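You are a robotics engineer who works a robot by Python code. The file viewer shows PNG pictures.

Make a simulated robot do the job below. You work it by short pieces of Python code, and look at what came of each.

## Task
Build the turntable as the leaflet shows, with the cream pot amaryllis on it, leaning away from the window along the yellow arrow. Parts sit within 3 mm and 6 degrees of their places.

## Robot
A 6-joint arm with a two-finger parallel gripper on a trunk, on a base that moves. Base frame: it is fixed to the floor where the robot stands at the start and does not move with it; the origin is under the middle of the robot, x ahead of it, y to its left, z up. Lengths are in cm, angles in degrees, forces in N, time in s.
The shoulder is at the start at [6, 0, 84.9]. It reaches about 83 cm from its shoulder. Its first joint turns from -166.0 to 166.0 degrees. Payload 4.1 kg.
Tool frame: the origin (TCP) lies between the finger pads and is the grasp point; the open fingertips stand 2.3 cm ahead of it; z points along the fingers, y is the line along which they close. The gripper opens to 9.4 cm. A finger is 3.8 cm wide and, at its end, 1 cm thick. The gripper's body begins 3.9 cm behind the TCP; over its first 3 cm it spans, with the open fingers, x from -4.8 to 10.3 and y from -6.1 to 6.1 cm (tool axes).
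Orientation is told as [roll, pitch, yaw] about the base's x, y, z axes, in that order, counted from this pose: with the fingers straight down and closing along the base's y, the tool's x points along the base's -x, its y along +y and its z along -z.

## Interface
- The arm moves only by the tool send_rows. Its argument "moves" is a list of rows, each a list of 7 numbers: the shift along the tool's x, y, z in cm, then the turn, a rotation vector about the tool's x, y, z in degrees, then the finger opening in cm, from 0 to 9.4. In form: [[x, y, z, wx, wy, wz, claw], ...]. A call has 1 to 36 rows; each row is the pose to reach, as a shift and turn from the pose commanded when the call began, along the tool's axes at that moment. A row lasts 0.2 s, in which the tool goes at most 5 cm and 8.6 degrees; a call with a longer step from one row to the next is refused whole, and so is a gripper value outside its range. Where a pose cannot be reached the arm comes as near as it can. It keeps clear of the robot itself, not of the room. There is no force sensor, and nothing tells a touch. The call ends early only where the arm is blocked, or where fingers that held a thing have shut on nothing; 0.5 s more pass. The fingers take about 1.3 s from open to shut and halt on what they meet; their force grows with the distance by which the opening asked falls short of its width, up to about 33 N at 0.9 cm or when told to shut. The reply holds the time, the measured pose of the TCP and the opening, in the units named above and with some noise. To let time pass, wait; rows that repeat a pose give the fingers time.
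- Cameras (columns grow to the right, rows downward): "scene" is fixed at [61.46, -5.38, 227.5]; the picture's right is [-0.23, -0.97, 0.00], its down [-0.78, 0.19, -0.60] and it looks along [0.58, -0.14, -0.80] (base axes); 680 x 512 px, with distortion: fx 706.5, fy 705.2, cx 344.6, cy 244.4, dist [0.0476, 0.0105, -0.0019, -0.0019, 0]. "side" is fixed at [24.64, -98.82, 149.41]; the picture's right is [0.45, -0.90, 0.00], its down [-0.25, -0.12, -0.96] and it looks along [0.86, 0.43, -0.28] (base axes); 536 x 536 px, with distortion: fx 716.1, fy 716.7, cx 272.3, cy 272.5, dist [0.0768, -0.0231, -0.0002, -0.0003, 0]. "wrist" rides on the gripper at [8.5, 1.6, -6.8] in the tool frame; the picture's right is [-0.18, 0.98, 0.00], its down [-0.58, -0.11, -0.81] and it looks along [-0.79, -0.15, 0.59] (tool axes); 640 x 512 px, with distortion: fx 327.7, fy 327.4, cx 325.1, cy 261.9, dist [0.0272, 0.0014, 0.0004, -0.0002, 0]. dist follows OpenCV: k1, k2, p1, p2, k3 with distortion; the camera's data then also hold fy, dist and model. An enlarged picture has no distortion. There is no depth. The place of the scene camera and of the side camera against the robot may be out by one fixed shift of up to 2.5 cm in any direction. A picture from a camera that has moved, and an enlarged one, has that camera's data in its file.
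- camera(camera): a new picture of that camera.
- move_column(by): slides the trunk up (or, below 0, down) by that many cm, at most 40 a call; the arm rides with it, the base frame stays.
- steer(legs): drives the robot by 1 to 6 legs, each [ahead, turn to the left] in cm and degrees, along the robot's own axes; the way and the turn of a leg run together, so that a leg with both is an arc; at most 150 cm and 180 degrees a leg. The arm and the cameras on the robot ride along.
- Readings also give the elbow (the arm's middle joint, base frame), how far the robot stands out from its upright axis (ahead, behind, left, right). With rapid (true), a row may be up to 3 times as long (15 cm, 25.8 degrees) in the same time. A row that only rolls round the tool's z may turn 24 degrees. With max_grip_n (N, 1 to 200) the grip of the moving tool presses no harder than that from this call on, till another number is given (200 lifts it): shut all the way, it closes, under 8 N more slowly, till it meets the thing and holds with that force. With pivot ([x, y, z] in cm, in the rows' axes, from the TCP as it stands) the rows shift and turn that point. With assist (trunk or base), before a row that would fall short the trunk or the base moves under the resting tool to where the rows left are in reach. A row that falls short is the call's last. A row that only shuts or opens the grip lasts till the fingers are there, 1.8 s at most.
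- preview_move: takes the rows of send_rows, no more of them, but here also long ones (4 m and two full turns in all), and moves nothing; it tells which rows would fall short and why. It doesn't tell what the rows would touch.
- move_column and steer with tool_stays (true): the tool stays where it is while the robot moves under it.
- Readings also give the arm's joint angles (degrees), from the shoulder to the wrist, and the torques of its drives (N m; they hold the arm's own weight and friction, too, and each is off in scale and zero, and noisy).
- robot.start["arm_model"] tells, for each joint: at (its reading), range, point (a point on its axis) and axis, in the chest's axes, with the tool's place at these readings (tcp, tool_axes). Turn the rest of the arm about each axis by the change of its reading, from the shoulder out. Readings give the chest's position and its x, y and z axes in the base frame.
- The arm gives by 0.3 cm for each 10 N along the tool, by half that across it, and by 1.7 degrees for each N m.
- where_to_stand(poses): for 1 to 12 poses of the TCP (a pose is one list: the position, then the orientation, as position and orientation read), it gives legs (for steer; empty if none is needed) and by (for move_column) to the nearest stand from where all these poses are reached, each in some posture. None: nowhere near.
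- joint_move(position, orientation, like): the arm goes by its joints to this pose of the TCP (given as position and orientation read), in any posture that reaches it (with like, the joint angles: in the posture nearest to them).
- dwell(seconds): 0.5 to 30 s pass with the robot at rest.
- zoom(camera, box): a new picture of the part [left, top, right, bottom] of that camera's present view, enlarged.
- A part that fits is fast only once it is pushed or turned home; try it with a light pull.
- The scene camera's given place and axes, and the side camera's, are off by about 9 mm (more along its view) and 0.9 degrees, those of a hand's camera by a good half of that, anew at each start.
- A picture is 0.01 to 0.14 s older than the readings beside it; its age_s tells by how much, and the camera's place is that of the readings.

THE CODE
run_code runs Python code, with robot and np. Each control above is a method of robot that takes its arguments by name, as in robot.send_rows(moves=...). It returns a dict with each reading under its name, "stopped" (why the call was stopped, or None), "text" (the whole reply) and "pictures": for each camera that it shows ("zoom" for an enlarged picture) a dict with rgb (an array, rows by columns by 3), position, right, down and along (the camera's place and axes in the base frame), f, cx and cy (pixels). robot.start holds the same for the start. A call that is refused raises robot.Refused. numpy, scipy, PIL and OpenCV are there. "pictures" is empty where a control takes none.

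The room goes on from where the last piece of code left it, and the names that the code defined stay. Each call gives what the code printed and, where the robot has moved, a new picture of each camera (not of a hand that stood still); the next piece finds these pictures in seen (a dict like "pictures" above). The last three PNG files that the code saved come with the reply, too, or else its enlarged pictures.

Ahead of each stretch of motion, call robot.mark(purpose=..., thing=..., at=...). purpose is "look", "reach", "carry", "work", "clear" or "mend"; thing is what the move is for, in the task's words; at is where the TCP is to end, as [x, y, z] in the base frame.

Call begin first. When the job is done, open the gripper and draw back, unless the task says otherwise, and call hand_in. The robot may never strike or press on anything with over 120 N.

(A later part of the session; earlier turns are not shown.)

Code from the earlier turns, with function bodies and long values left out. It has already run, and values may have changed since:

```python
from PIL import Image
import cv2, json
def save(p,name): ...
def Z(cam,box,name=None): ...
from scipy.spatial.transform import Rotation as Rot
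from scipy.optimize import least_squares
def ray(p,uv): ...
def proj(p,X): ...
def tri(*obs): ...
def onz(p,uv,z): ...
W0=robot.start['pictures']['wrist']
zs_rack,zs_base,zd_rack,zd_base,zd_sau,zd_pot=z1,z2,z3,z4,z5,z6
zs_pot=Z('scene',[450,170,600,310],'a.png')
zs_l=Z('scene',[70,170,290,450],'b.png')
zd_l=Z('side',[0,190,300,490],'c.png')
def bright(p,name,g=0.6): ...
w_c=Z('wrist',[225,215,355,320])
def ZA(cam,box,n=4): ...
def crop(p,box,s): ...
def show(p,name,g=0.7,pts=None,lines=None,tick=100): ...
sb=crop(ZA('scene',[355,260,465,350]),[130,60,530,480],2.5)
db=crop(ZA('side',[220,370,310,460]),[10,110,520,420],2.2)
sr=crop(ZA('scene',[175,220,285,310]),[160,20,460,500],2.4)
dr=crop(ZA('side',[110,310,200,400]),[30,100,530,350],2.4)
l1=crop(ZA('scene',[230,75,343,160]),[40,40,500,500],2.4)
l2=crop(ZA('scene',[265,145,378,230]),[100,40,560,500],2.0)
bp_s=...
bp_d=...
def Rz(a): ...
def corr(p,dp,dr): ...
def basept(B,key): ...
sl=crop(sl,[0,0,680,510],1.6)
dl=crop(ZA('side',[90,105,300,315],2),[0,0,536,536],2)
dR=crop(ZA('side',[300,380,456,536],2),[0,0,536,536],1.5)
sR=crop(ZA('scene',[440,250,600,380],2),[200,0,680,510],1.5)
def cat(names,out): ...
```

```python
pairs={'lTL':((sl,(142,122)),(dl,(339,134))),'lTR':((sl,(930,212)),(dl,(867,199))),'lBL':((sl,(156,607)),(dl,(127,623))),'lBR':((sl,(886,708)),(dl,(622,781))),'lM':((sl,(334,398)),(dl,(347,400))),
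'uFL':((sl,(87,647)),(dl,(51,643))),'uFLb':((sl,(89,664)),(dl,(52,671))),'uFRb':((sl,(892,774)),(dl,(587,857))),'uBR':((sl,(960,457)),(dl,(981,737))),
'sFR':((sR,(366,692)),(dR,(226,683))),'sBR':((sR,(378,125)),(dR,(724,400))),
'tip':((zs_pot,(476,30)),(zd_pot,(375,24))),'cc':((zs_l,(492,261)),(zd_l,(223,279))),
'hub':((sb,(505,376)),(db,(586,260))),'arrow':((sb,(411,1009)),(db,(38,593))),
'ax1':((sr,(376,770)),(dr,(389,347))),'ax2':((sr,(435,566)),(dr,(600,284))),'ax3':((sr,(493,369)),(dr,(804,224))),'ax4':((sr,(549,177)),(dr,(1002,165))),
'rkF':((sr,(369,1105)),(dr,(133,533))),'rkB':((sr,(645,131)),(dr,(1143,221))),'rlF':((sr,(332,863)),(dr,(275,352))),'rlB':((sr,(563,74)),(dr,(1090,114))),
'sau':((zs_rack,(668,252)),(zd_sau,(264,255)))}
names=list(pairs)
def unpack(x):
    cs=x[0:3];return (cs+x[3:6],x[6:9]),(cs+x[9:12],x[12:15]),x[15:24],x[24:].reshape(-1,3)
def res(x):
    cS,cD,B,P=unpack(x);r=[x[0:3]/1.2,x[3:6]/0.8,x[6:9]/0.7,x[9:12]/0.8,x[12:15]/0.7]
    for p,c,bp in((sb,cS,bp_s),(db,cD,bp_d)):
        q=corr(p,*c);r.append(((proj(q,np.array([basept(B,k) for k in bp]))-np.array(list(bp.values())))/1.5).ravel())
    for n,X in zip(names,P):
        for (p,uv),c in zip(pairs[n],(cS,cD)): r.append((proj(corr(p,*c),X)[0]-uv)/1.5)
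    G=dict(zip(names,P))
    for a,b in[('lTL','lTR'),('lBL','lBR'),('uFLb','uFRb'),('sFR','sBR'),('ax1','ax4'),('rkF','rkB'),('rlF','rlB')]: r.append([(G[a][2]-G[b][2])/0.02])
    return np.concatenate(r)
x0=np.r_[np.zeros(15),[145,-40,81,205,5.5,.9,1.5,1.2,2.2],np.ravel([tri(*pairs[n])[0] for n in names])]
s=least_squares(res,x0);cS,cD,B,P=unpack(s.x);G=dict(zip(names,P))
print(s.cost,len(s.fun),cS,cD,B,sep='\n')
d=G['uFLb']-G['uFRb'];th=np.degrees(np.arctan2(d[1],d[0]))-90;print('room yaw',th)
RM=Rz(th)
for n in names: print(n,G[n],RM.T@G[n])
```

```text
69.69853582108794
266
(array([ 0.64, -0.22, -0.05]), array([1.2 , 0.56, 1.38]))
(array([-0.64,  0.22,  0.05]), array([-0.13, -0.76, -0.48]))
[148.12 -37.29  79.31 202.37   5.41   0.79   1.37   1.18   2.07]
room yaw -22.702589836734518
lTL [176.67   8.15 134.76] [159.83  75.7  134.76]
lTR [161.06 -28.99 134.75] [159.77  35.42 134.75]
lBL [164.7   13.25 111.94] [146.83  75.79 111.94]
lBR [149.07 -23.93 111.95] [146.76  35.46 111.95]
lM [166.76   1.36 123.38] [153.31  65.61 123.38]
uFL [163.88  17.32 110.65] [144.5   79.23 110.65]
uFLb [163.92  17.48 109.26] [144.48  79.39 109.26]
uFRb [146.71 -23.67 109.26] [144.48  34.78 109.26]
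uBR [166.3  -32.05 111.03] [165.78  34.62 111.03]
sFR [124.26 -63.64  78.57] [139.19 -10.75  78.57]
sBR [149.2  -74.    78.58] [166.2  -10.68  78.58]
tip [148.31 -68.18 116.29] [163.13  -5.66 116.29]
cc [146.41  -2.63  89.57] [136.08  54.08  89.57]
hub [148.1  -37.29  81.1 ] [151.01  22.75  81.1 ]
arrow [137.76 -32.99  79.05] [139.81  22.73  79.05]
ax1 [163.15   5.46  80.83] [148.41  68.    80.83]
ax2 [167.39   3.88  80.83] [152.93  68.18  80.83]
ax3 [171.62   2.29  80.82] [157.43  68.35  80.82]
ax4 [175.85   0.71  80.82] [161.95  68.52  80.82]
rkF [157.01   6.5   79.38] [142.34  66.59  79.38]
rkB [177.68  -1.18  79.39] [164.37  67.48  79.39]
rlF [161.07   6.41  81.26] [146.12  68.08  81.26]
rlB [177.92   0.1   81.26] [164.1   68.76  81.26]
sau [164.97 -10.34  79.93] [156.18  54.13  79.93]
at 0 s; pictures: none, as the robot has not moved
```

```python
sc=crop(ZA('scene',[70,225,300,460],2),[60,0,620,510],1.8);show(sc,'a.png')
dc=crop(ZA('side',[0,190,180,370],2),[0,0,536,536],1.6);show(dc,'b.png')
sh=crop(ZA('scene',[190,370,380,512],2),[0,0,680,510],1.4);dh=crop(ZA('side',[0,350,186,536],2),[0,0,400,536],1.4)
show(sh,'t1.png');show(dh,'t2.png');cat(['t1.png','t2.png'],'c.png')
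```

```text
at 0 s; pictures: a.png, b.png, c.png
```

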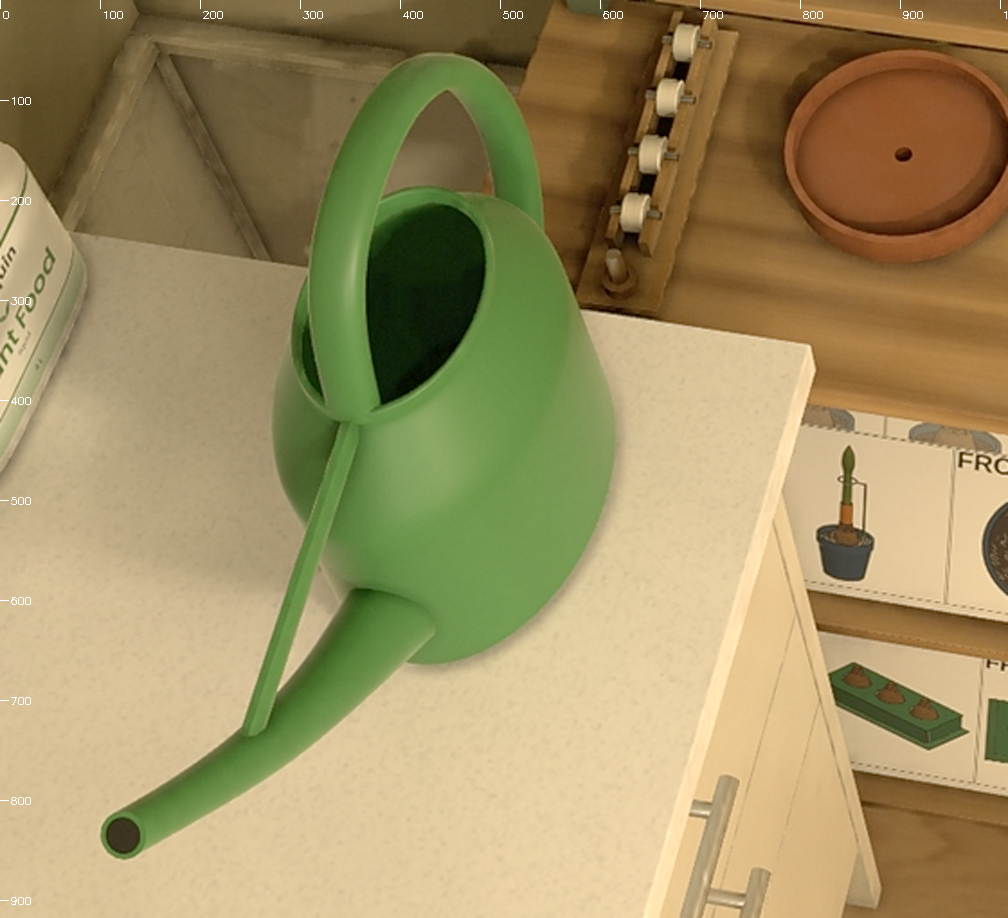

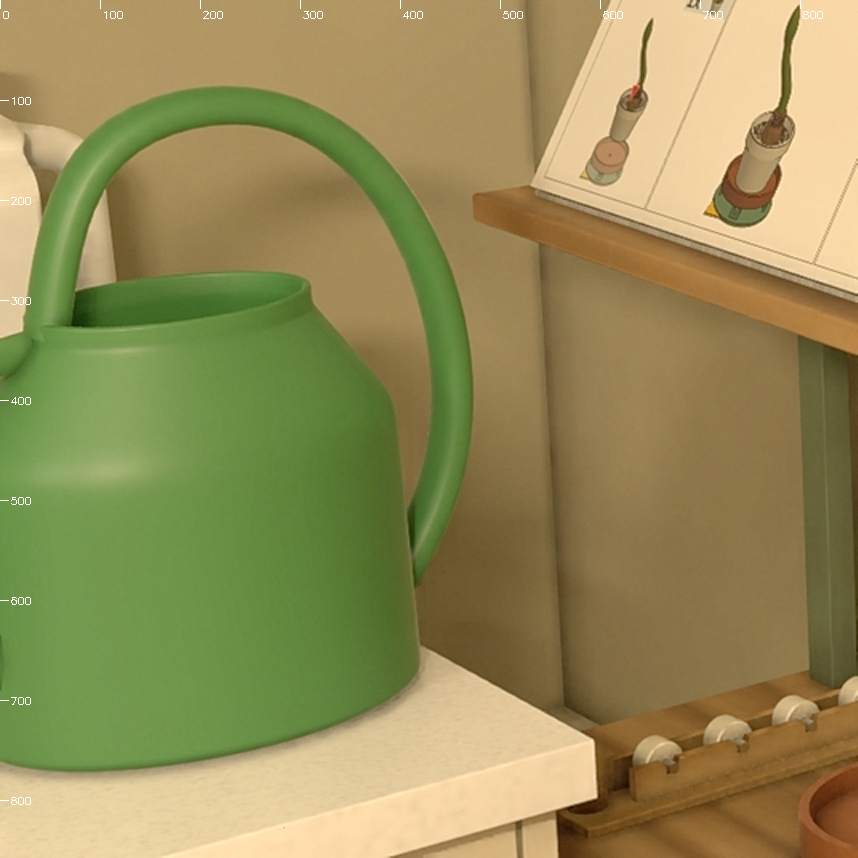

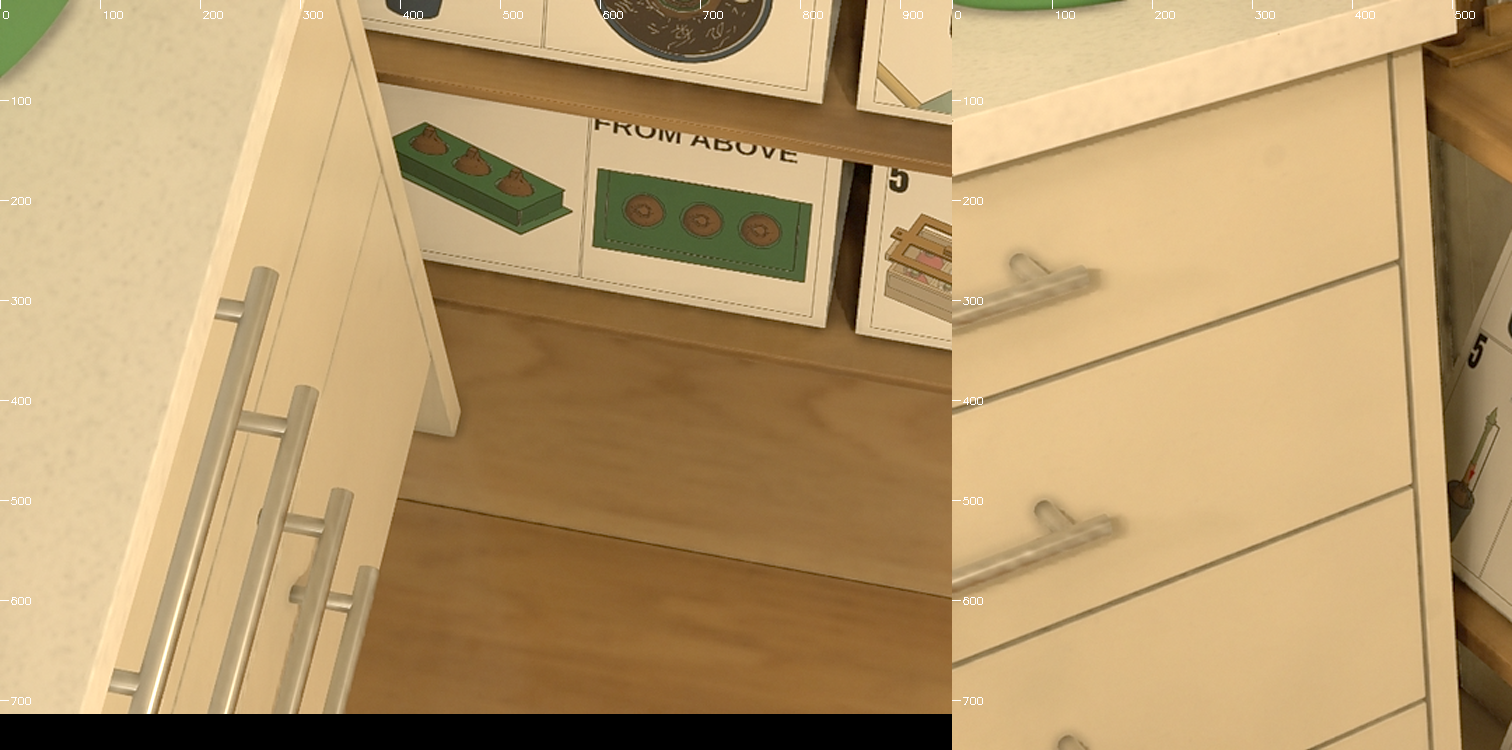

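```python
CS=lambda p:corr(p,*cS);CD=lambda p:corr(p,*cD)
U=lambda X:np.array(X)@RM   # base->room
Wd=lambda X:np.array(X,float)@RM.T
zc=89.57
for uv in[(30,768),(100,770),(200,758),(300,738),(380,710),(418,680)]: print('can foot side',U(onz(CD(dc),uv,zc)))
for uv in[(420,663),(500,640),(560,575),(600,500),(614,430)]: print('can foot scene',U(onz(CS(sc),uv,zc)))
X,e=tri((CS(sc),(349,425)),(CD(dc),(33,342)));print('strut',U(X),e)
def onv(p,uv,v):
    o,d=ray(p,uv);o=U(o);d=U(d);return o+d*(v-o[1])/d[1]
def onu(p,uv,u):
    o,d=ray(p,uv);o=U(o);d=U(d);return o+d*(u-o[0])/d[0]
vv=U(X)[1]
for uv in[(472,390),(230,87),(420,205),(415,585),(392,400)]: print('handle',onv(CD(dc),uv,vv))
print('spout',onv(CS(sc),(123,835),vv))
X,e=tri((CS(sh),(265,268)),(CD(dh),(139,275)));print('handle1',U(X),e)
X,e=tri((CS(sh),(306,386)),(CD(dh),(162,524)));print('handle2',U(X),e)
print('panel foot scene',U(onz(CS(sh),(455,436),0)),'wrist',U(onz(w_c,(478,94),0)))
X,e=tri((CS(sh),(702,220)),(w_c,(306,265)));print('bulb2',U(X),e)
X,e=tri((CS(sh),(265,268)),(CD(dh),(139,275)))
print('floor line',U(onz(CS(sh),(400,499),0)),U(onz(CS(sh),(940,596),0)),U(onz(w_c,(273,122),0)),U(onz(w_c,(470,151),0)))
print('posts',U(onz(CD(zd_base),(335,76),78.58)),U(onz(CD(zd_base),(370,66),78.58)),U(onz(CD(zd_base),(295,60),78.58)),U(onz(CD(dr),(865,110),78.58)))
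# pin
print('pin socket bottom front',U(onz(CS(sr),(232,1060),79.38)))
for z in[80.4,80.6,80.8,81]: print(z,U(onz(CS(sr),(232,982),z)))
for z in[82.5,83,83.5]: print(z,U(onz(CS(sr),(208,902),z)))
for uv in [(376,770),(201,747),(435,566),(263,546),(493,369),(323,349),(549,177),(383,157)]: print('ax',U(onz(CS(sr),uv,80.83)))
for uv in [(332,863),(299,860),(215,850),(183,847),(563,74),(532,71),(452,62),(421,59)]: print('rail',U(onz(CS(sr),uv,81.26)))
```

```text
can foot side [114.41  68.06  89.57]
can foot side [116.77  65.74  89.57]
can foot side [120.92  64.19  89.57]
can foot side [125.62  63.57  89.57]
can foot side [130.24  64.54  89.57]
can foot side [133.62  67.15  89.57]
can foot scene [113.32  69.81  89.57]
can foot scene [115.34  66.    89.57]
can foot scene [119.58  63.96  89.57]
can foot scene [124.34  63.14  89.57]
can foot scene [128.72  63.65  89.57]
strut [117.06  70.09 109.09] [0.11 0.11]
handle [139.01  70.09 102.96]
handle [127.52  70.09 119.74]
handle [136.8   70.09 112.79]
handle [135.24  70.09  93.43]
handle [134.65  70.09 103.22]
spout [ 93.7   70.09 115.23]
handle1 [114.07  54.37  78.93] [0.1 0.1]
handle2 [114.14  54.42  64.3 ] [0.1 0.1]
panel foot scene [134.04  58.03   0.  ] wrist [133.12  59.22   0.  ]
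bulb2 [145.44  43.8   14.85] [0.46 0.46]
floor line [129.39  60.56   0.  ] [129.44  25.34   0.  ] [141.89  39.37  -0.  ] [142.25  60.25  -0.  ]
posts [164.94  35.26  78.58] [166.65  35.07  78.58] [164.74  37.45  78.58] [164.91  77.62  78.58]
pin socket bottom front [142.82  69.31  79.38]
80.4 [143.82  69.43  80.4 ]
80.6 [143.71  69.36  80.6 ]
80.8 [143.59  69.29  80.8 ]
81 [143.48  69.22  81.  ]
82.5 [144.16  69.62  82.5 ]
83 [143.87  69.44  83.  ]
83.5 [143.58  69.26  83.5 ]
ax [148.4   68.    80.83]
ax [148.34  71.3   80.83]
ax [152.94  68.18  80.83]
ax [152.83  71.46  80.83]
ax [157.45  68.35  80.83]
ax [157.35  71.63  80.83]
ax [161.98  68.52  80.83]
ax [161.9   71.78  80.83]
rail [146.07  68.08  81.26]
rail [146.03  68.69  81.26]
rail [145.98  70.25  81.26]
rail [145.94  70.84  81.26]
rail [164.1   68.77  81.26]
rail [164.07  69.38  81.26]
rail [164.02  70.95  81.26]
rail [163.99  71.56  81.26]
at 0 s; pictures: none, as the robot has not moved
```

```python
robot.mark(purpose='reach',thing='first roller',at=Wd([122.1,49.3,100]).round(1).tolist())
r=robot.steer(legs=[[92.9,-18.5]])
print(r['text'],r['stopped'])
print(U(r['position']),U(r['robot x, y, heading'][:2]+[0]),r['robot x, y, heading'][2]-th)
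```

```text
time: 4.8
position: [133.77, -2.71, 100.02]
orientation: [0.0, 0.1, -19.0]
opening: 9.41
joint angles: [-42.3, 0.7, 0.0, 92.7, 0.0, 86.6, 42.3]
joint torques: [-0.37, -9.51, 0.24, -7.15, 0.11, 0.0, -0.04]
elbow: [102.83, -16.11, 116.24]
trunk travel left (down, up): [-27.9, 31.1]
robot x, y, heading: [93.67, -15.99, -19.1]
stands out: [39.3, 26.1, 31.6, 26.8]
chest position: [93.5, -15.55, 84.94]
chest axes: [[0.9453, -0.3263, -0.0005], [0.3263, 0.9453, -0.0001], [0.0005, -0.0001, 1.0]] None
[124.45  49.13 100.02] [92.58 21.4   0.  ] 3.6025898367345164
at 5 s; pictures: scene, wrist, side
```

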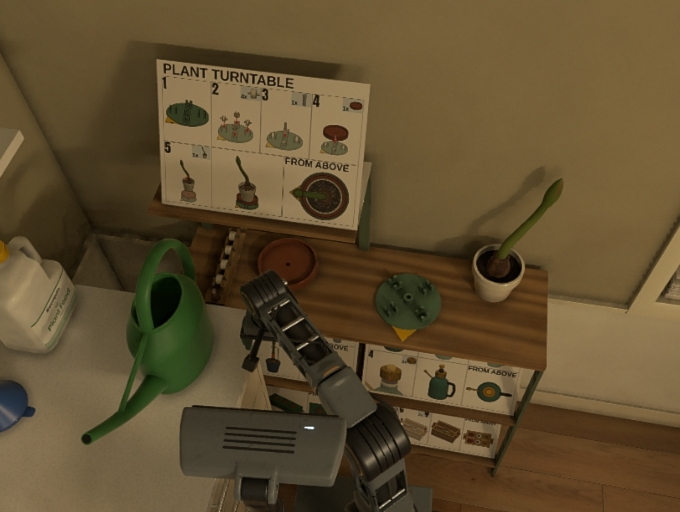

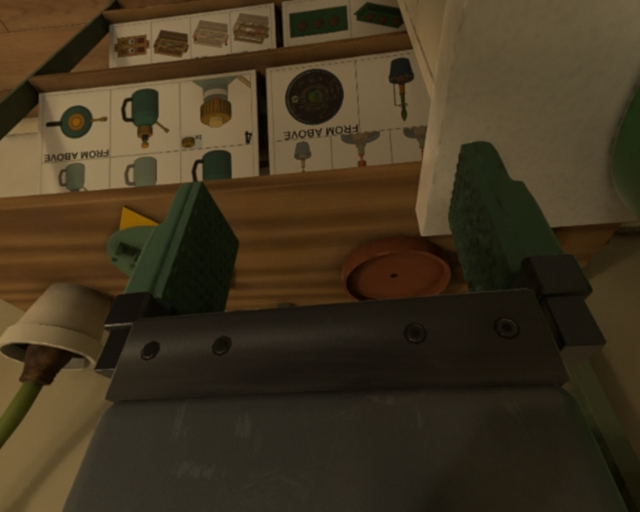

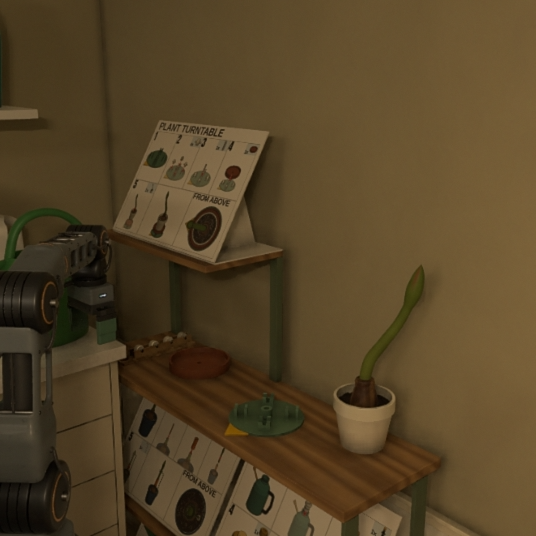

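```python
r1=r
s1=crop(ZA('scene',[205,262,385,400],2),[0,0,680,510],1.5);d1=crop(ZA('side',[0,210,145,355],2),[0,0,536,536],1.8)
s2=crop(ZA('scene',[230,380,460,512],2),[0,0,680,510],1.5)
T=np.array(r['position'])
pts=[T,T+[0,0,17.7],T+[0,0,10.7],r['elbow']]
show(CS(s1),'a.png',0.5,pts=pts);show(CD(d1),'b.png',0.5,pts=pts);show(CS(s2),'c.png',0.5,pts=pts)
```

```text
at 5 s; pictures: a.png, b.png, c.png
```

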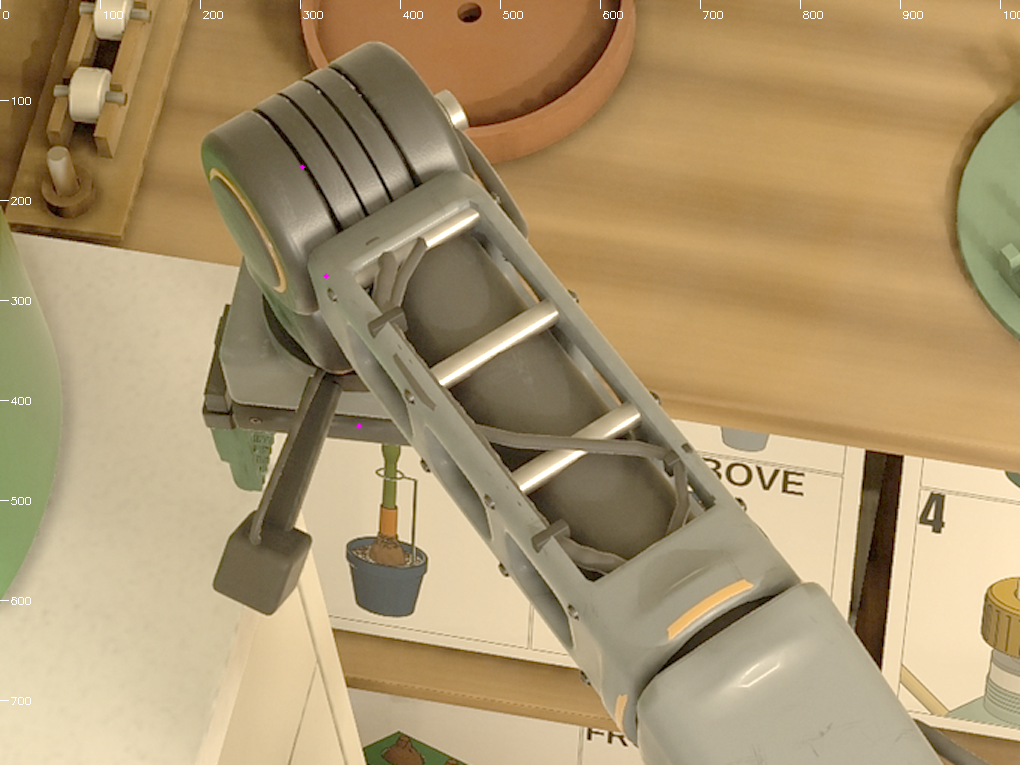

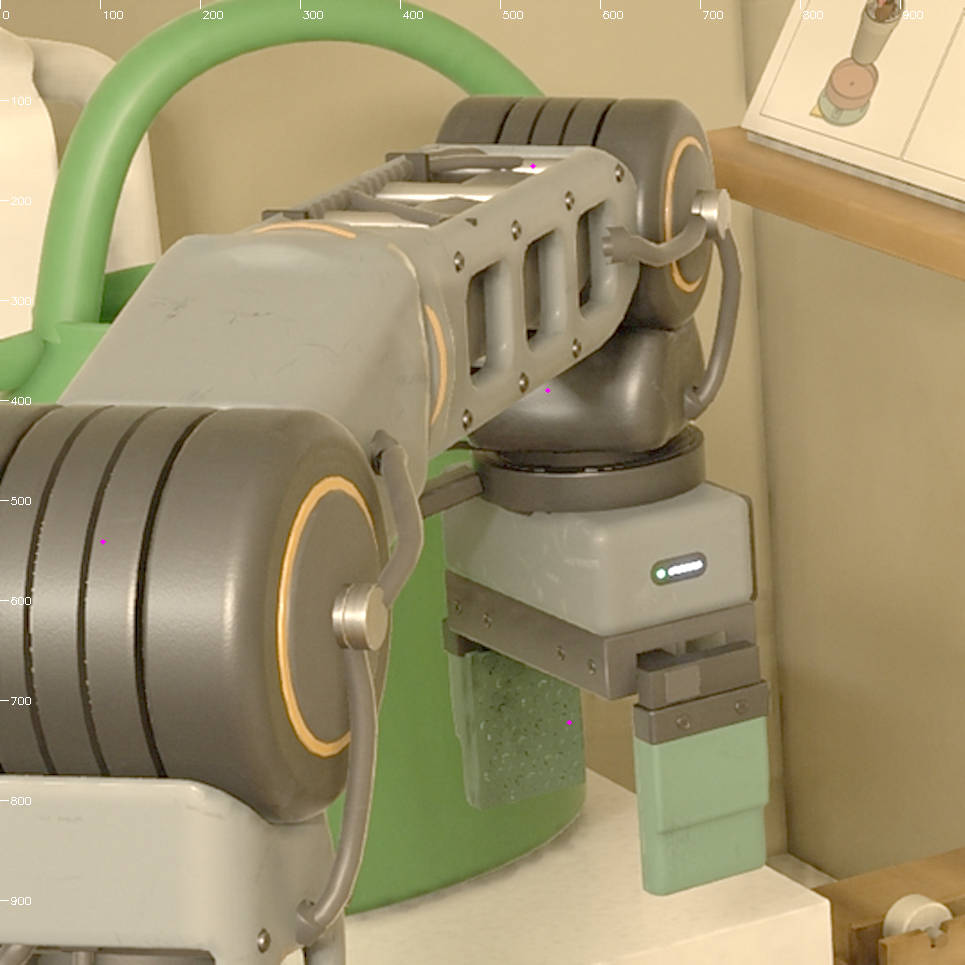

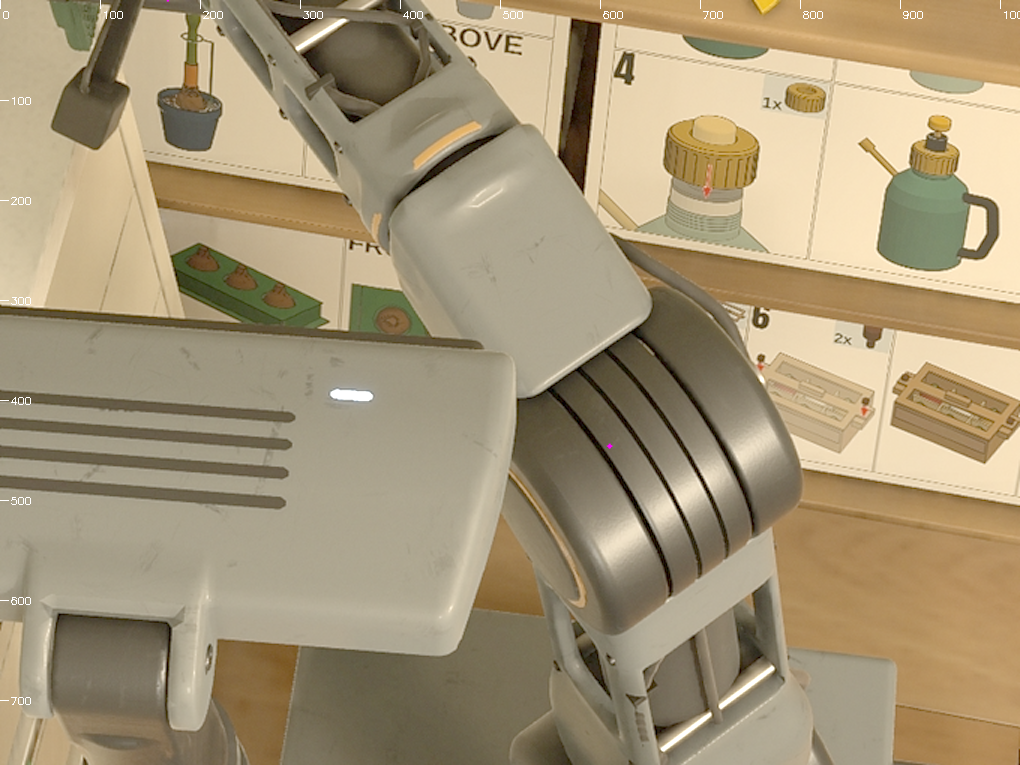

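```python
rs=[robot.camera(camera='wrist') for i in range(10)]
print(rs[0].keys());print(rs[0]['text'])
for k in['position','right','along']:
    A=np.array([q['pictures']['wrist'][k] for q in rs]);print(k,A.mean(0).round(4).tolist(),A.std(0).round(4).tolist())
for k in['position','orientation','joint angles','chest position','robot x, y, heading','opening']:
    if k in rs[0]:
        A=np.array([q[k] for q in rs]);print(k,A.mean(0),A.std(0).round(3).tolist())
for z in[10,20,30,40,60]:
    a=onz(CS(s2),(895,660),z);b=onz(CS(s2),(475,609),z);c=onz(CS(s2),(298,650),z)
    f=lambda X:(X-np.array([93.5,-15.55,0]))@Rz(-19)
    print(z,f(a),f(b),f(c))
w1a=ZA('wrist',[330,205,470,317],2);w1b=ZA('wrist',[85,180,205,276],2);w1c=ZA('wrist',[0,270,200,430],2)
show(w1a,'a.png');show(w1b,'b.png');show(w1c,'c.png')
```

```text
dict_keys(['stopped', 'text', 'taken', 'pictures'])
taken
position [126.49, 1.64, 106.8] [0.0, 0.0, 0.0]
right [0.4932, 0.8699, -0.001] [0.0, 0.0, 0.0]
along [0.7006, -0.3978, -0.5924] [0.0, 0.0, 0.0]
10 [ 36.22 -15.24  10.  ] [36.44 13.75 10.  ] [32.27 25.5  10.  ]
20 [ 33.04 -14.58  20.  ] [33.25 13.08 20.  ] [29.27 24.29 20.  ]
30 [ 29.86 -13.91  30.  ] [30.06 12.41 30.  ] [26.27 23.08 30.  ]
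40 [ 26.68 -13.25  40.  ] [26.87 11.74 40.  ] [23.27 21.87 40.  ]
60 [ 20.32 -11.92  60.  ] [20.49 10.4  60.  ] [17.27 19.45 60.  ]
at 5 s; pictures: a.png, b.png, c.png
```

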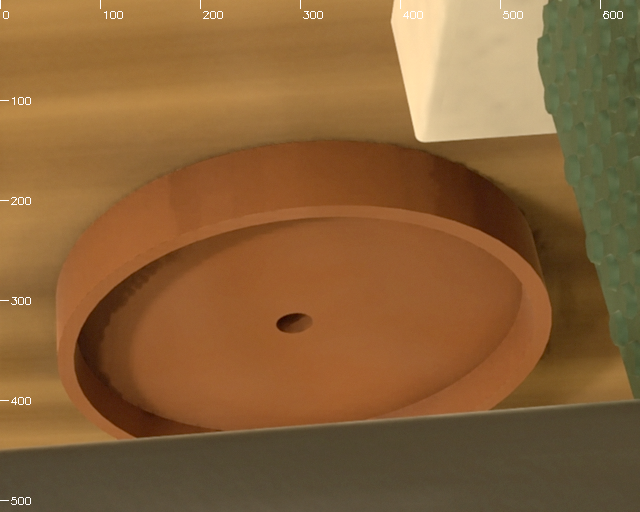

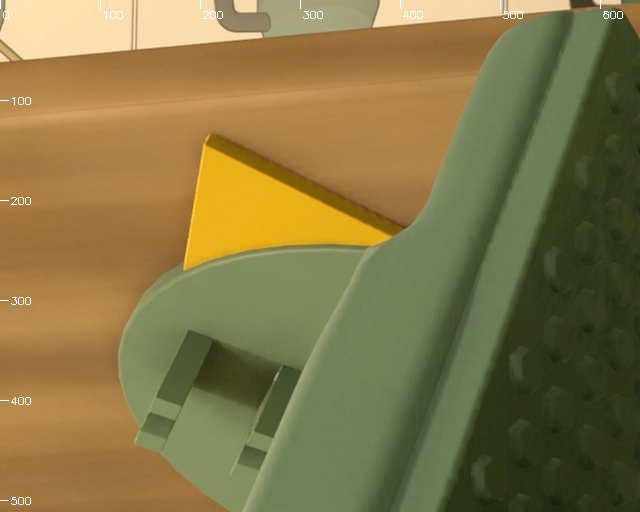

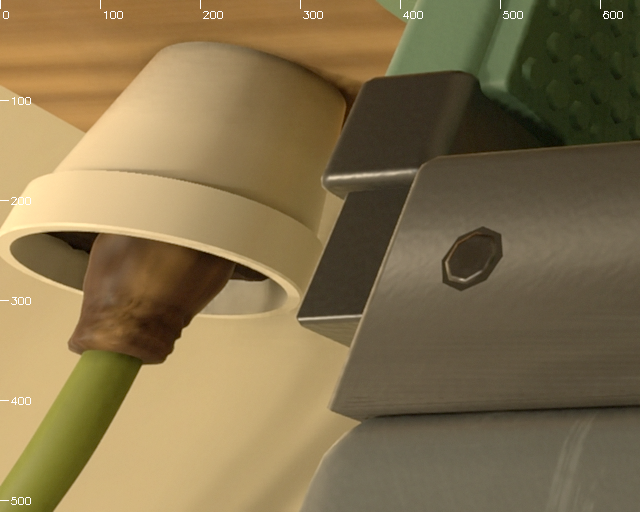

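```python
R0=np.diag([-1.,1,-1])
def Rori(o): return Rot.from_euler('xyz',o,degrees=True).as_matrix()@R0
print(r1['pictures'].keys(), seen['wrist']['position'], seen['wrist']['right'].tolist())
for k in r1['pictures']: print(k,r1['pictures'][k]['position'])
def camR(p): return np.stack([p['right'],p['down'],p['along']],1)
Rtc0=R0.T@camR(W0);print(Rtc0.round(4).tolist())
print((Rori([0,0,-19.04]).T@camR(w1a)).round(4).tolist())
Rtc0=Rot.from_matrix(Rtc0).as_matrix()
ptc0=np.array([8.5,1.6,-6.8])
def setpose(p,pos,R):
    q=dict(p);q['position']=np.array(pos,float);q['right'],q['down'],q['along']=R[:,0],R[:,1],R[:,2];return q
def pads(op):
    return [np.array([[1.9,s*op/2,-2.3],[1.9,s*op/2,2.3],[-1.9,s*op/2,2.3],[-1.9,s*op/2,-2.3],[1.9,s*op/2,-2.3]]) for s in(-1,1)]+[np.array([[1.9,s*op/2,2.3],[1.9,s*(op/2+1),2.3],[1.9,s*(op/2+1),0.5]]) for s in(-1,1)]
wl=crop(ZA('wrist',[130,170,270,320],3),[60,0,600,512],2);wr=crop(ZA('wrist',[420,130,570,300],3),[60,0,600,512],2)
show(setpose(wl,ptc0,Rtc0),'a.png',0.5,lines=pads(9.4));show(setpose(wr,ptc0,Rtc0),'b.png',0.5,lines=pads(9.4))
wf=crop(ZA('wrist',[80,60,620,492],3),[0,60,640,460],2);show(setpose(wf,ptc0,Rtc0),'c.png',0.5,lines=pads(9.4))
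```

```text
dict_keys([]) [126.49   1.64 106.8 ] [0.4932, 0.8699, -0.001]
[[-0.1843, -0.5817, -0.7922], [0.9828, -0.1081, -0.1494], [0.0012, -0.8062, 0.5917]]
[[-0.1824, -0.5826, -0.792], [0.9832, -0.1073, -0.1475], [0.001, -0.8057, 0.5924]]
at 5 s; pictures: a.png, b.png, c.png
```

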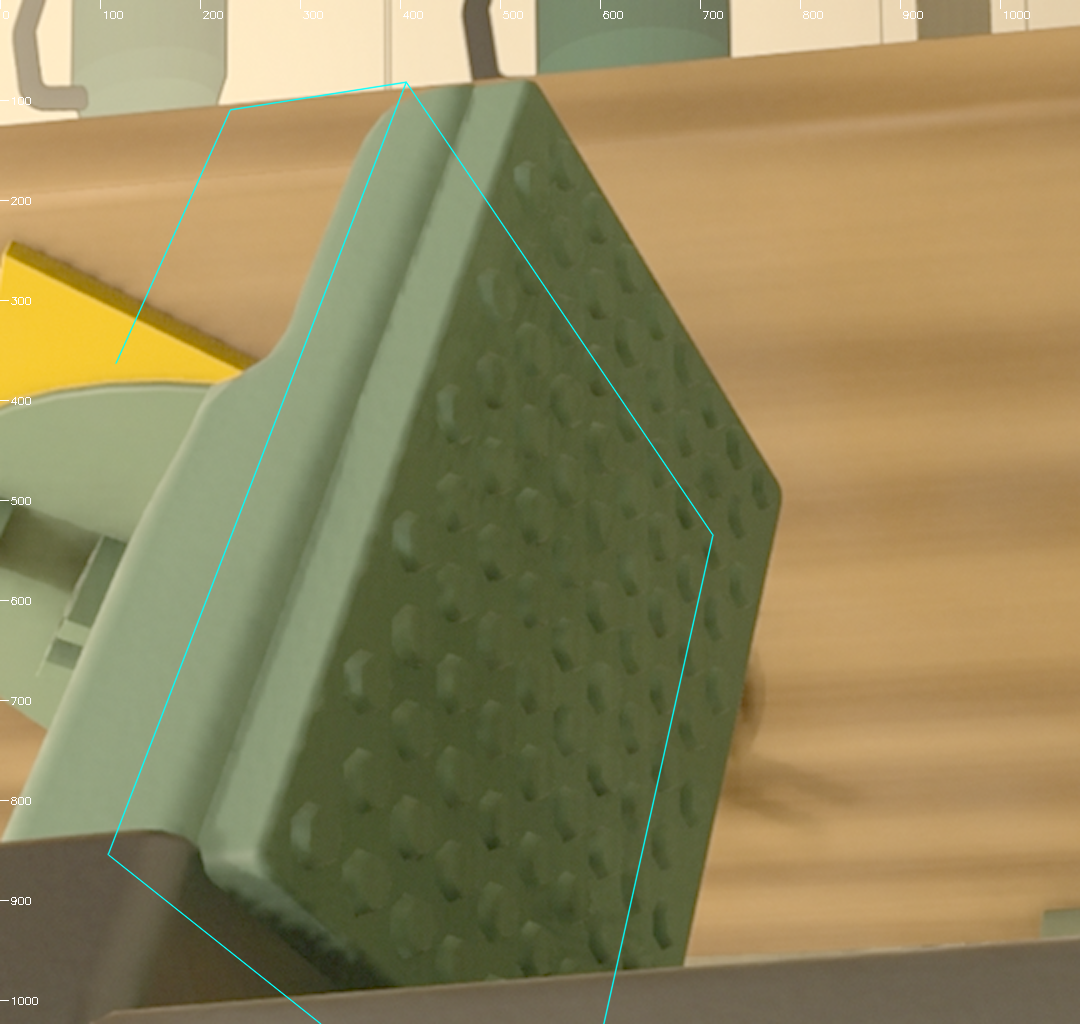

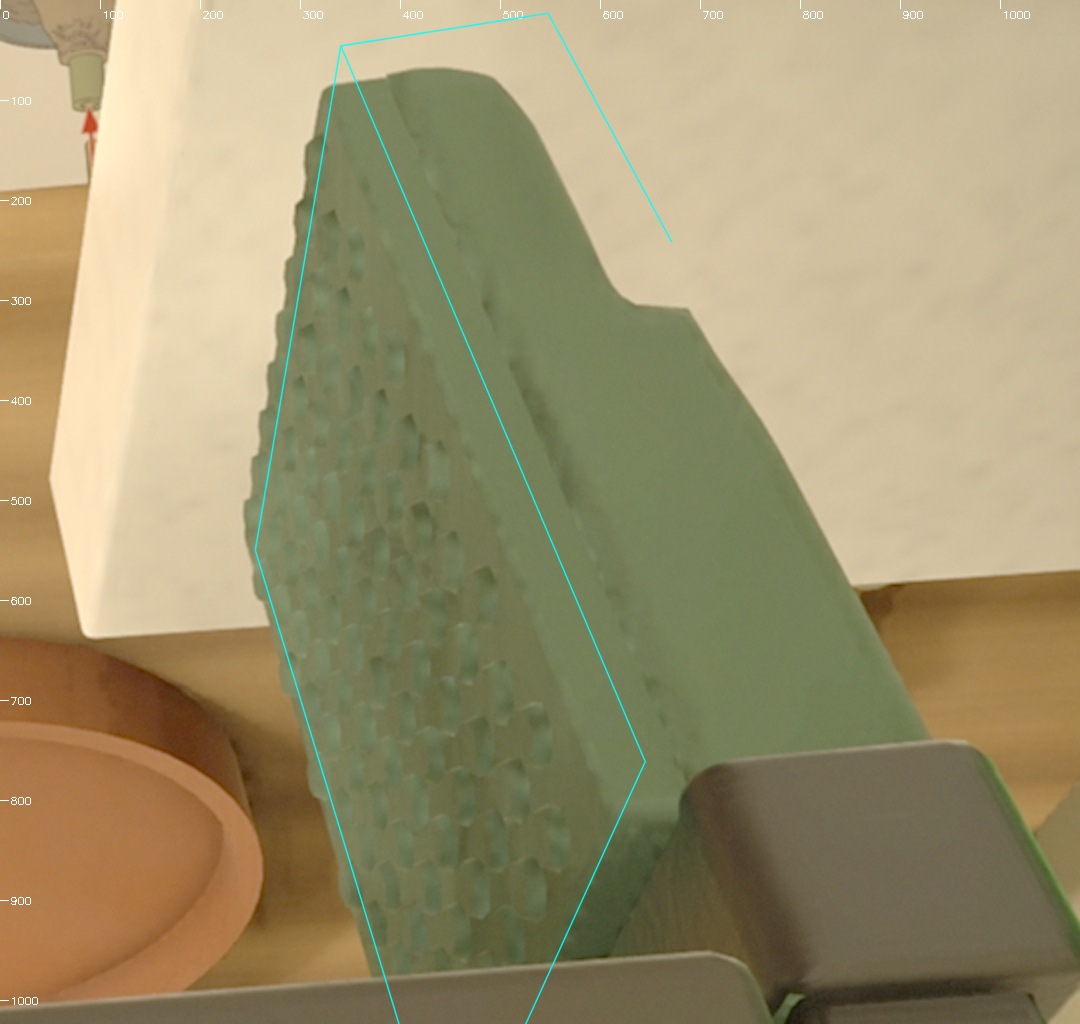

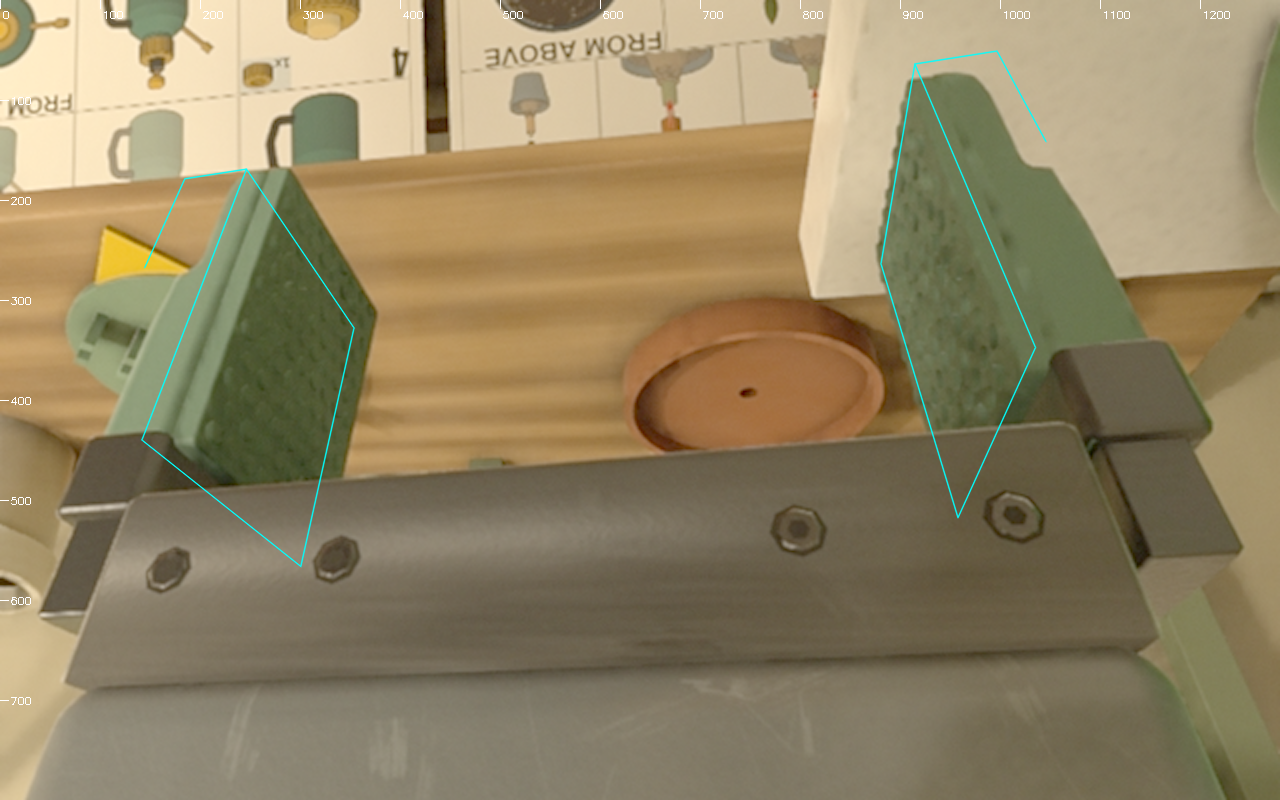

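```python
def HE(x): return ptc0+x[:3], Rot.from_rotvec(np.radians(x[3:6])).as_matrix()@Rtc0
def ldist(p,A,B,uvs):
    a,b=proj(p,np.array([A,B]));n=np.array([b[1]-a[1],a[0]-b[0]]);n/=np.linalg.norm(n);return (np.array(uvs,float)-a)@n
def res_he(x):
    pc,Rc=HE(x);L=setpose(wl,pc,Rc);R=setpose(wr,pc,Rc);F=setpose(wf,pc,Rc)
    zb,X0,a,b,Z0,c,z1,z2,h,w,zt=x[6:17]
    r=[x[:3]/0.5,x[3:6]/0.5,[(h-4.73)/0.03,(w-1.88)/0.03,(zt-2.29)/0.04,(z1+3.9)/0.3]]
    r+=[ldist(L,[w,-h,zt],[-w,-h,zt],[(545,95),(660,290),(778,483)])/3,ldist(L,[-w,-h,zt],[-w,-h,zb],[(781,505),(735,730),(686,960)])/3]
    r+=[(proj(L,np.array([[w,-h,zt],[w,-h,zb]]))-[(535,78),(256,868)]).ravel()/4,(proj(R,np.array([[w,h,zt],[w,h,zb]]))-[(324,86),(613,815)]).ravel()/4]
    r+=[ldist(R,[w,h,zt],[-w,h,zt],[(300,230),(268,410),(254,495)])/4,ldist(R,[-w,h,zt],[-w,h,zb],[(266,600),(322,800),(378,975)])/4]
    r+=[(proj(F,np.array([[X0,-a,Z0],[X0,-b,Z0],[X0,b,Z0],[X0,a,Z0]]))-[(168,570),(336,559),(798,529),(1014,516)]).ravel()/1]
    r+=[(proj(F,np.array([[X0-.03,-c,z1],[X0-.03,c,z1],[X0-.03,-c,z2],[X0-.03,c,z2]]))-[(133,494),(1078,421),(66,681),(1159,636)]).ravel()/4]
    return np.concatenate(r)
xh0=np.r_[np.zeros(6),-2.2,2.5,4,2.2,-4.8,4.5,-3.9,-5.7,4.7,1.9,2.3]
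s=least_squares(res_he,xh0);xh=s.x;print(s.cost,xh,np.sqrt(np.diag(np.linalg.inv(s.jac.T@s.jac))),s.fun,sep='\n')
ptc,Rtc=HE(xh)
show(setpose(wf,ptc,Rtc),'c.png',0.5,lines=pads(9.4))
def toolof(p):
    Rt=Rot.from_matrix(camR(p)).as_matrix()@Rtc0.T;return np.array(p['position'])-Rt@ptc0,Rt
def CW(p):
    t,Rt=toolof(p);return setpose(p,t+Rt@ptc,Rt@Rtc)
for n,p,uv in[('sau',w1a,(294,322)),('cc',w1a,(418,142)),('arrow',w1b,(205,143))]:
    print(n,U(G[n]),U(onz(CW(p),uv,G[n][2])),U(onz(p,uv,G[n][2])))
```

```text
7.769265708150099
[ 0.67 -0.13 -0.81  0.48  0.17 -0.37 -2.8   2.6   3.89  2.14 -4.73  4.64 -3.87 -5.74  4.73  1.85  2.29]
[0.06 0.04 0.08 0.08 0.25 0.13 0.05 0.07 0.05 0.03 0.07 0.06 0.07 0.07 0.03 0.01 0.04]
[ 1.35 -0.27 -1.61  0.96  0.33 -0.73  0.09 -1.1   0.11  0.11  0.71 -0.29 -0.09 -0.63  0.03  0.05 -0.54  0.27  0.36 -0.51  0.01 -0.67  0.39  0.5
  0.27 -0.02  0.12  0.03 -0.49  0.74  0.22 -0.27  0.02  0.02  0.05  0.52  0.15 -0.27 -0.01  0.61 -1.54  0.12 -0.96 -0.21  0.62 -0.39]
sau [156.18  54.13  79.93] [157.1   55.56  79.93] [156.86  55.58  79.93]
cc [136.08  54.08  89.57] [136.88  55.6   89.57] [136.76  55.58  89.57]
arrow [139.81  22.73  79.05] [140.36  22.82  79.05] [140.07  24.02  79.05]
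at 5 s; pictures: c.png
```

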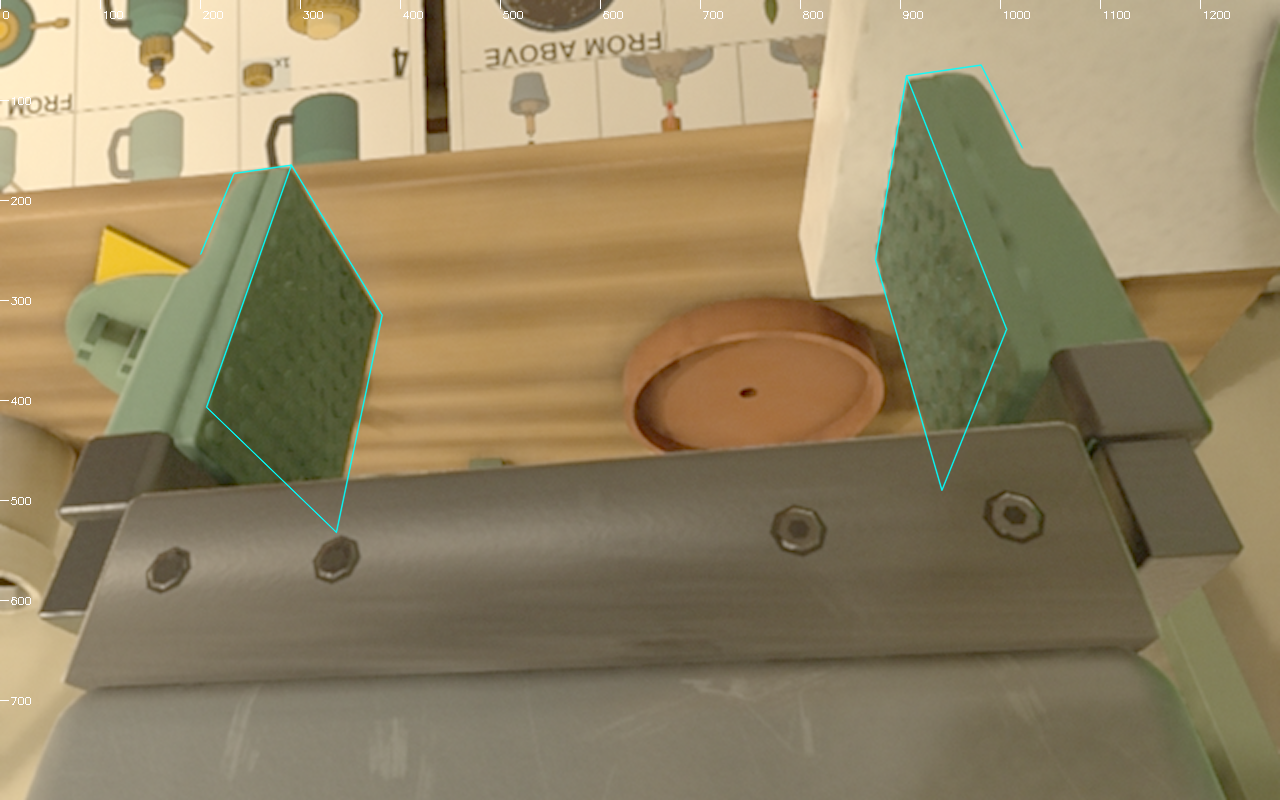

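```python
def pj(p,X):
    X=np.atleast_2d(X)-p['position'];z=X@p['along']
    return np.stack([p['f']*(X@p['right'])/z+p['cx'],p.get('fy',p['f'])*(X@p['down'])/z+p['cy']],1)
def rv(w): return Rot.from_rotvec(np.radians(w)).as_matrix()
t1,Rt1=toolof(w1a);t1=(t1+np.array(r1['position'])+np.array([133.92,-2.56,100.0]))/3
n0=len(x0)
xa=np.r_[np.zeros(3),cS[0],cS[1],cD[0],cD[1],B,P.ravel()]
wobs=[('sau',w1a,(294,322)),('cc',w1a,(418,142)),('arrow',w1b,(205,143))]
bp_w={(0,4,-1,0):(189,330),(0,3,-1,0):(214,338),(0,4,1,1):(135,441),(0,3,1,1):(161,451),(0,2,-1,0):(283,365),(0,2,1,1):(231,473)}
def res2(x):
    a=x[:n0];h=x[n0:n0+17];d=x[n0+17:]
    cS,cD,B,P=unpack(a);G=dict(zip(names,P));pc,Rc=HE(h)
    t=t1+d[:3];Rt=rv(d[3:])@Rt1
    r=[res(a),res_he(h),d[:3]/0.07,d[3:]/0.08]
    for n,p,uv in wobs: r.append((pj(setpose(p,t+Rt@pc,Rt@Rc),G[n])[0]-uv)/1.5)
    r.append(((pj(setpose(w1b,t+Rt@pc,Rt@Rc),np.array([basept(B,k) for k in bp_w]))-np.array(list(bp_w.values())))/1.5).ravel())
    zb,X0,a_,b_,Z0=h[6:11]
    F=np.array([[X0,a_,Z0],[X0,b_,Z0],[X0,-b_,Z0],[X0,-a_,Z0]])@Rt.T+t
    r.append(((pj(corr(d1,*cD),F)-[(458,607),(488,620),(561,653),(592,666)])/1.5).ravel())
    r.append(((pj(corr(s1,*cS),F[:1])-[(256,421)])/1.5).ravel())
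    F=np.array([[1.85,4.73,2.3],[-1.85,4.73,2.3]])@Rt.T+t
    r.append(((pj(corr(d1,*cD),F)-[(481,810),(586,790)])/3).ravel())
    return np.concatenate(r)
s=least_squares(res2,np.r_[xa,xh,np.zeros(6)]);print(s.cost,len(s.fun),s.fun[-38:])
cS,cD,B,P=unpack(s.x[:n0]);G=dict(zip(names,P));xh=s.x[n0:n0+17];ptc,Rtc=HE(xh);xall=s.x
print(cS,cD,B,xh,sep='\n')
d=G['uFLb']-G['uFRb'];print('room yaw',np.degrees(np.arctan2(d[1],d[0]))-90)
for n in names: print(n,U(G[n]))
X,e=tri((CS(sh),(265,268)),(CD(dh),(139,275)));print('handle1',U(X),e)
X,e=tri((CS(sc),(349,425)),(CD(dc),(33,342)));print('strut',U(X),e)
print('handle',onv(CD(dc),(472,390),U(X)[1]))
pts=[t1,t1+[0,0,17.7],t1+[0,0,10.7],r1['elbow']]
ax=Rz(-19+42.3)@[0,1,0];fw=Rz(-19+42.3)@[1,0,0]
def circ(c,a,b,r,n=48,a0=0,a1=360): t=np.radians(np.linspace(a0,a1,n+1));return np.array(c)+r*(np.outer(np.cos(t),a)+np.outer(np.sin(t),b))
L=[circ(t1+[0,0,17.7]+s_*3.7*ax,fw,[0,0,1],3.5) for s_ in(-1,1)]+[circ(np.array(r1['elbow'])+s_*4.9*ax,fw,[0,0,1],4.6) for s_ in(-1,1)]
show(CS(s1),'a.png',0.5,pts=pts+[t1+Rt1@ptc],lines=L);show(CD(d1),'b.png',0.5,pts=pts,lines=L)
```

```text
86.4824169853323 350 [-0.03 -0.05 -0.03 -0.17 -0.16 -0.05  0.07  0.48 -0.02  0.02 -0.21 -0.24 -0.33 -0.69  0.33  0.34  0.2   0.78  0.32 -0.07  0.02 -0.88 -0.31  0.62
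 -0.49  0.46 -0.76  0.39 -0.08 -0.1   0.14  0.34  0.79 -1.41  0.12  0.4  -0.26 -2.18]
(array([1.08, 0.71, 0.46]), array([1.21, 0.62, 1.62]))
(array([0.27, 1.64, 1.04]), array([-0.13, -0.76, -0.23]))
[147.94 -35.75  80.78 202.62   5.37   0.78   1.36   1.17   2.06]
[ 0.75 -0.13 -0.84  0.48 -0.06 -0.37 -2.84  2.63  3.91  2.15 -4.79  4.66 -3.92 -5.79  4.75  1.85  2.27]
room yaw -22.447257706862075
lTL [158.78  76.7  135.86]
lTR [158.9   36.72 135.86]
lBL [145.87  76.74 113.2 ]
lBR [145.98  36.7  113.2 ]
lM [152.35  66.66 124.56]
uFL [143.53  80.14 111.92]
uFLb [143.52  80.31 110.53]
uFRb [143.71  36.03 110.53]
uBR [164.87  35.95 112.29]
sFR [138.66  -9.22  80.03]
sBR [165.48  -9.04  80.04]
tip [162.43  -4.05 117.5 ]
cc [135.3   55.18  90.93]
hub [150.25  24.1   82.55]
arrow [139.14  24.04  80.51]
ax1 [147.46  69.01  82.3 ]
ax2 [151.94  69.21  82.3 ]
ax3 [156.42  69.39  82.29]
ax4 [160.9   69.58  82.29]
rkF [141.44  67.59  80.86]
rkB [163.3   68.56  80.86]
rlF [145.19  69.08  82.73]
rlB [163.03  69.82  82.72]
sau [155.24  55.28  81.37]
handle1 [113.44  55.35  80.4 ] [0.09 0.09]
strut [116.35  70.97 110.36] [0.08 0.08]
handle [138.08  70.97 104.3 ]
at 5 s; pictures: a.png, b.png
```

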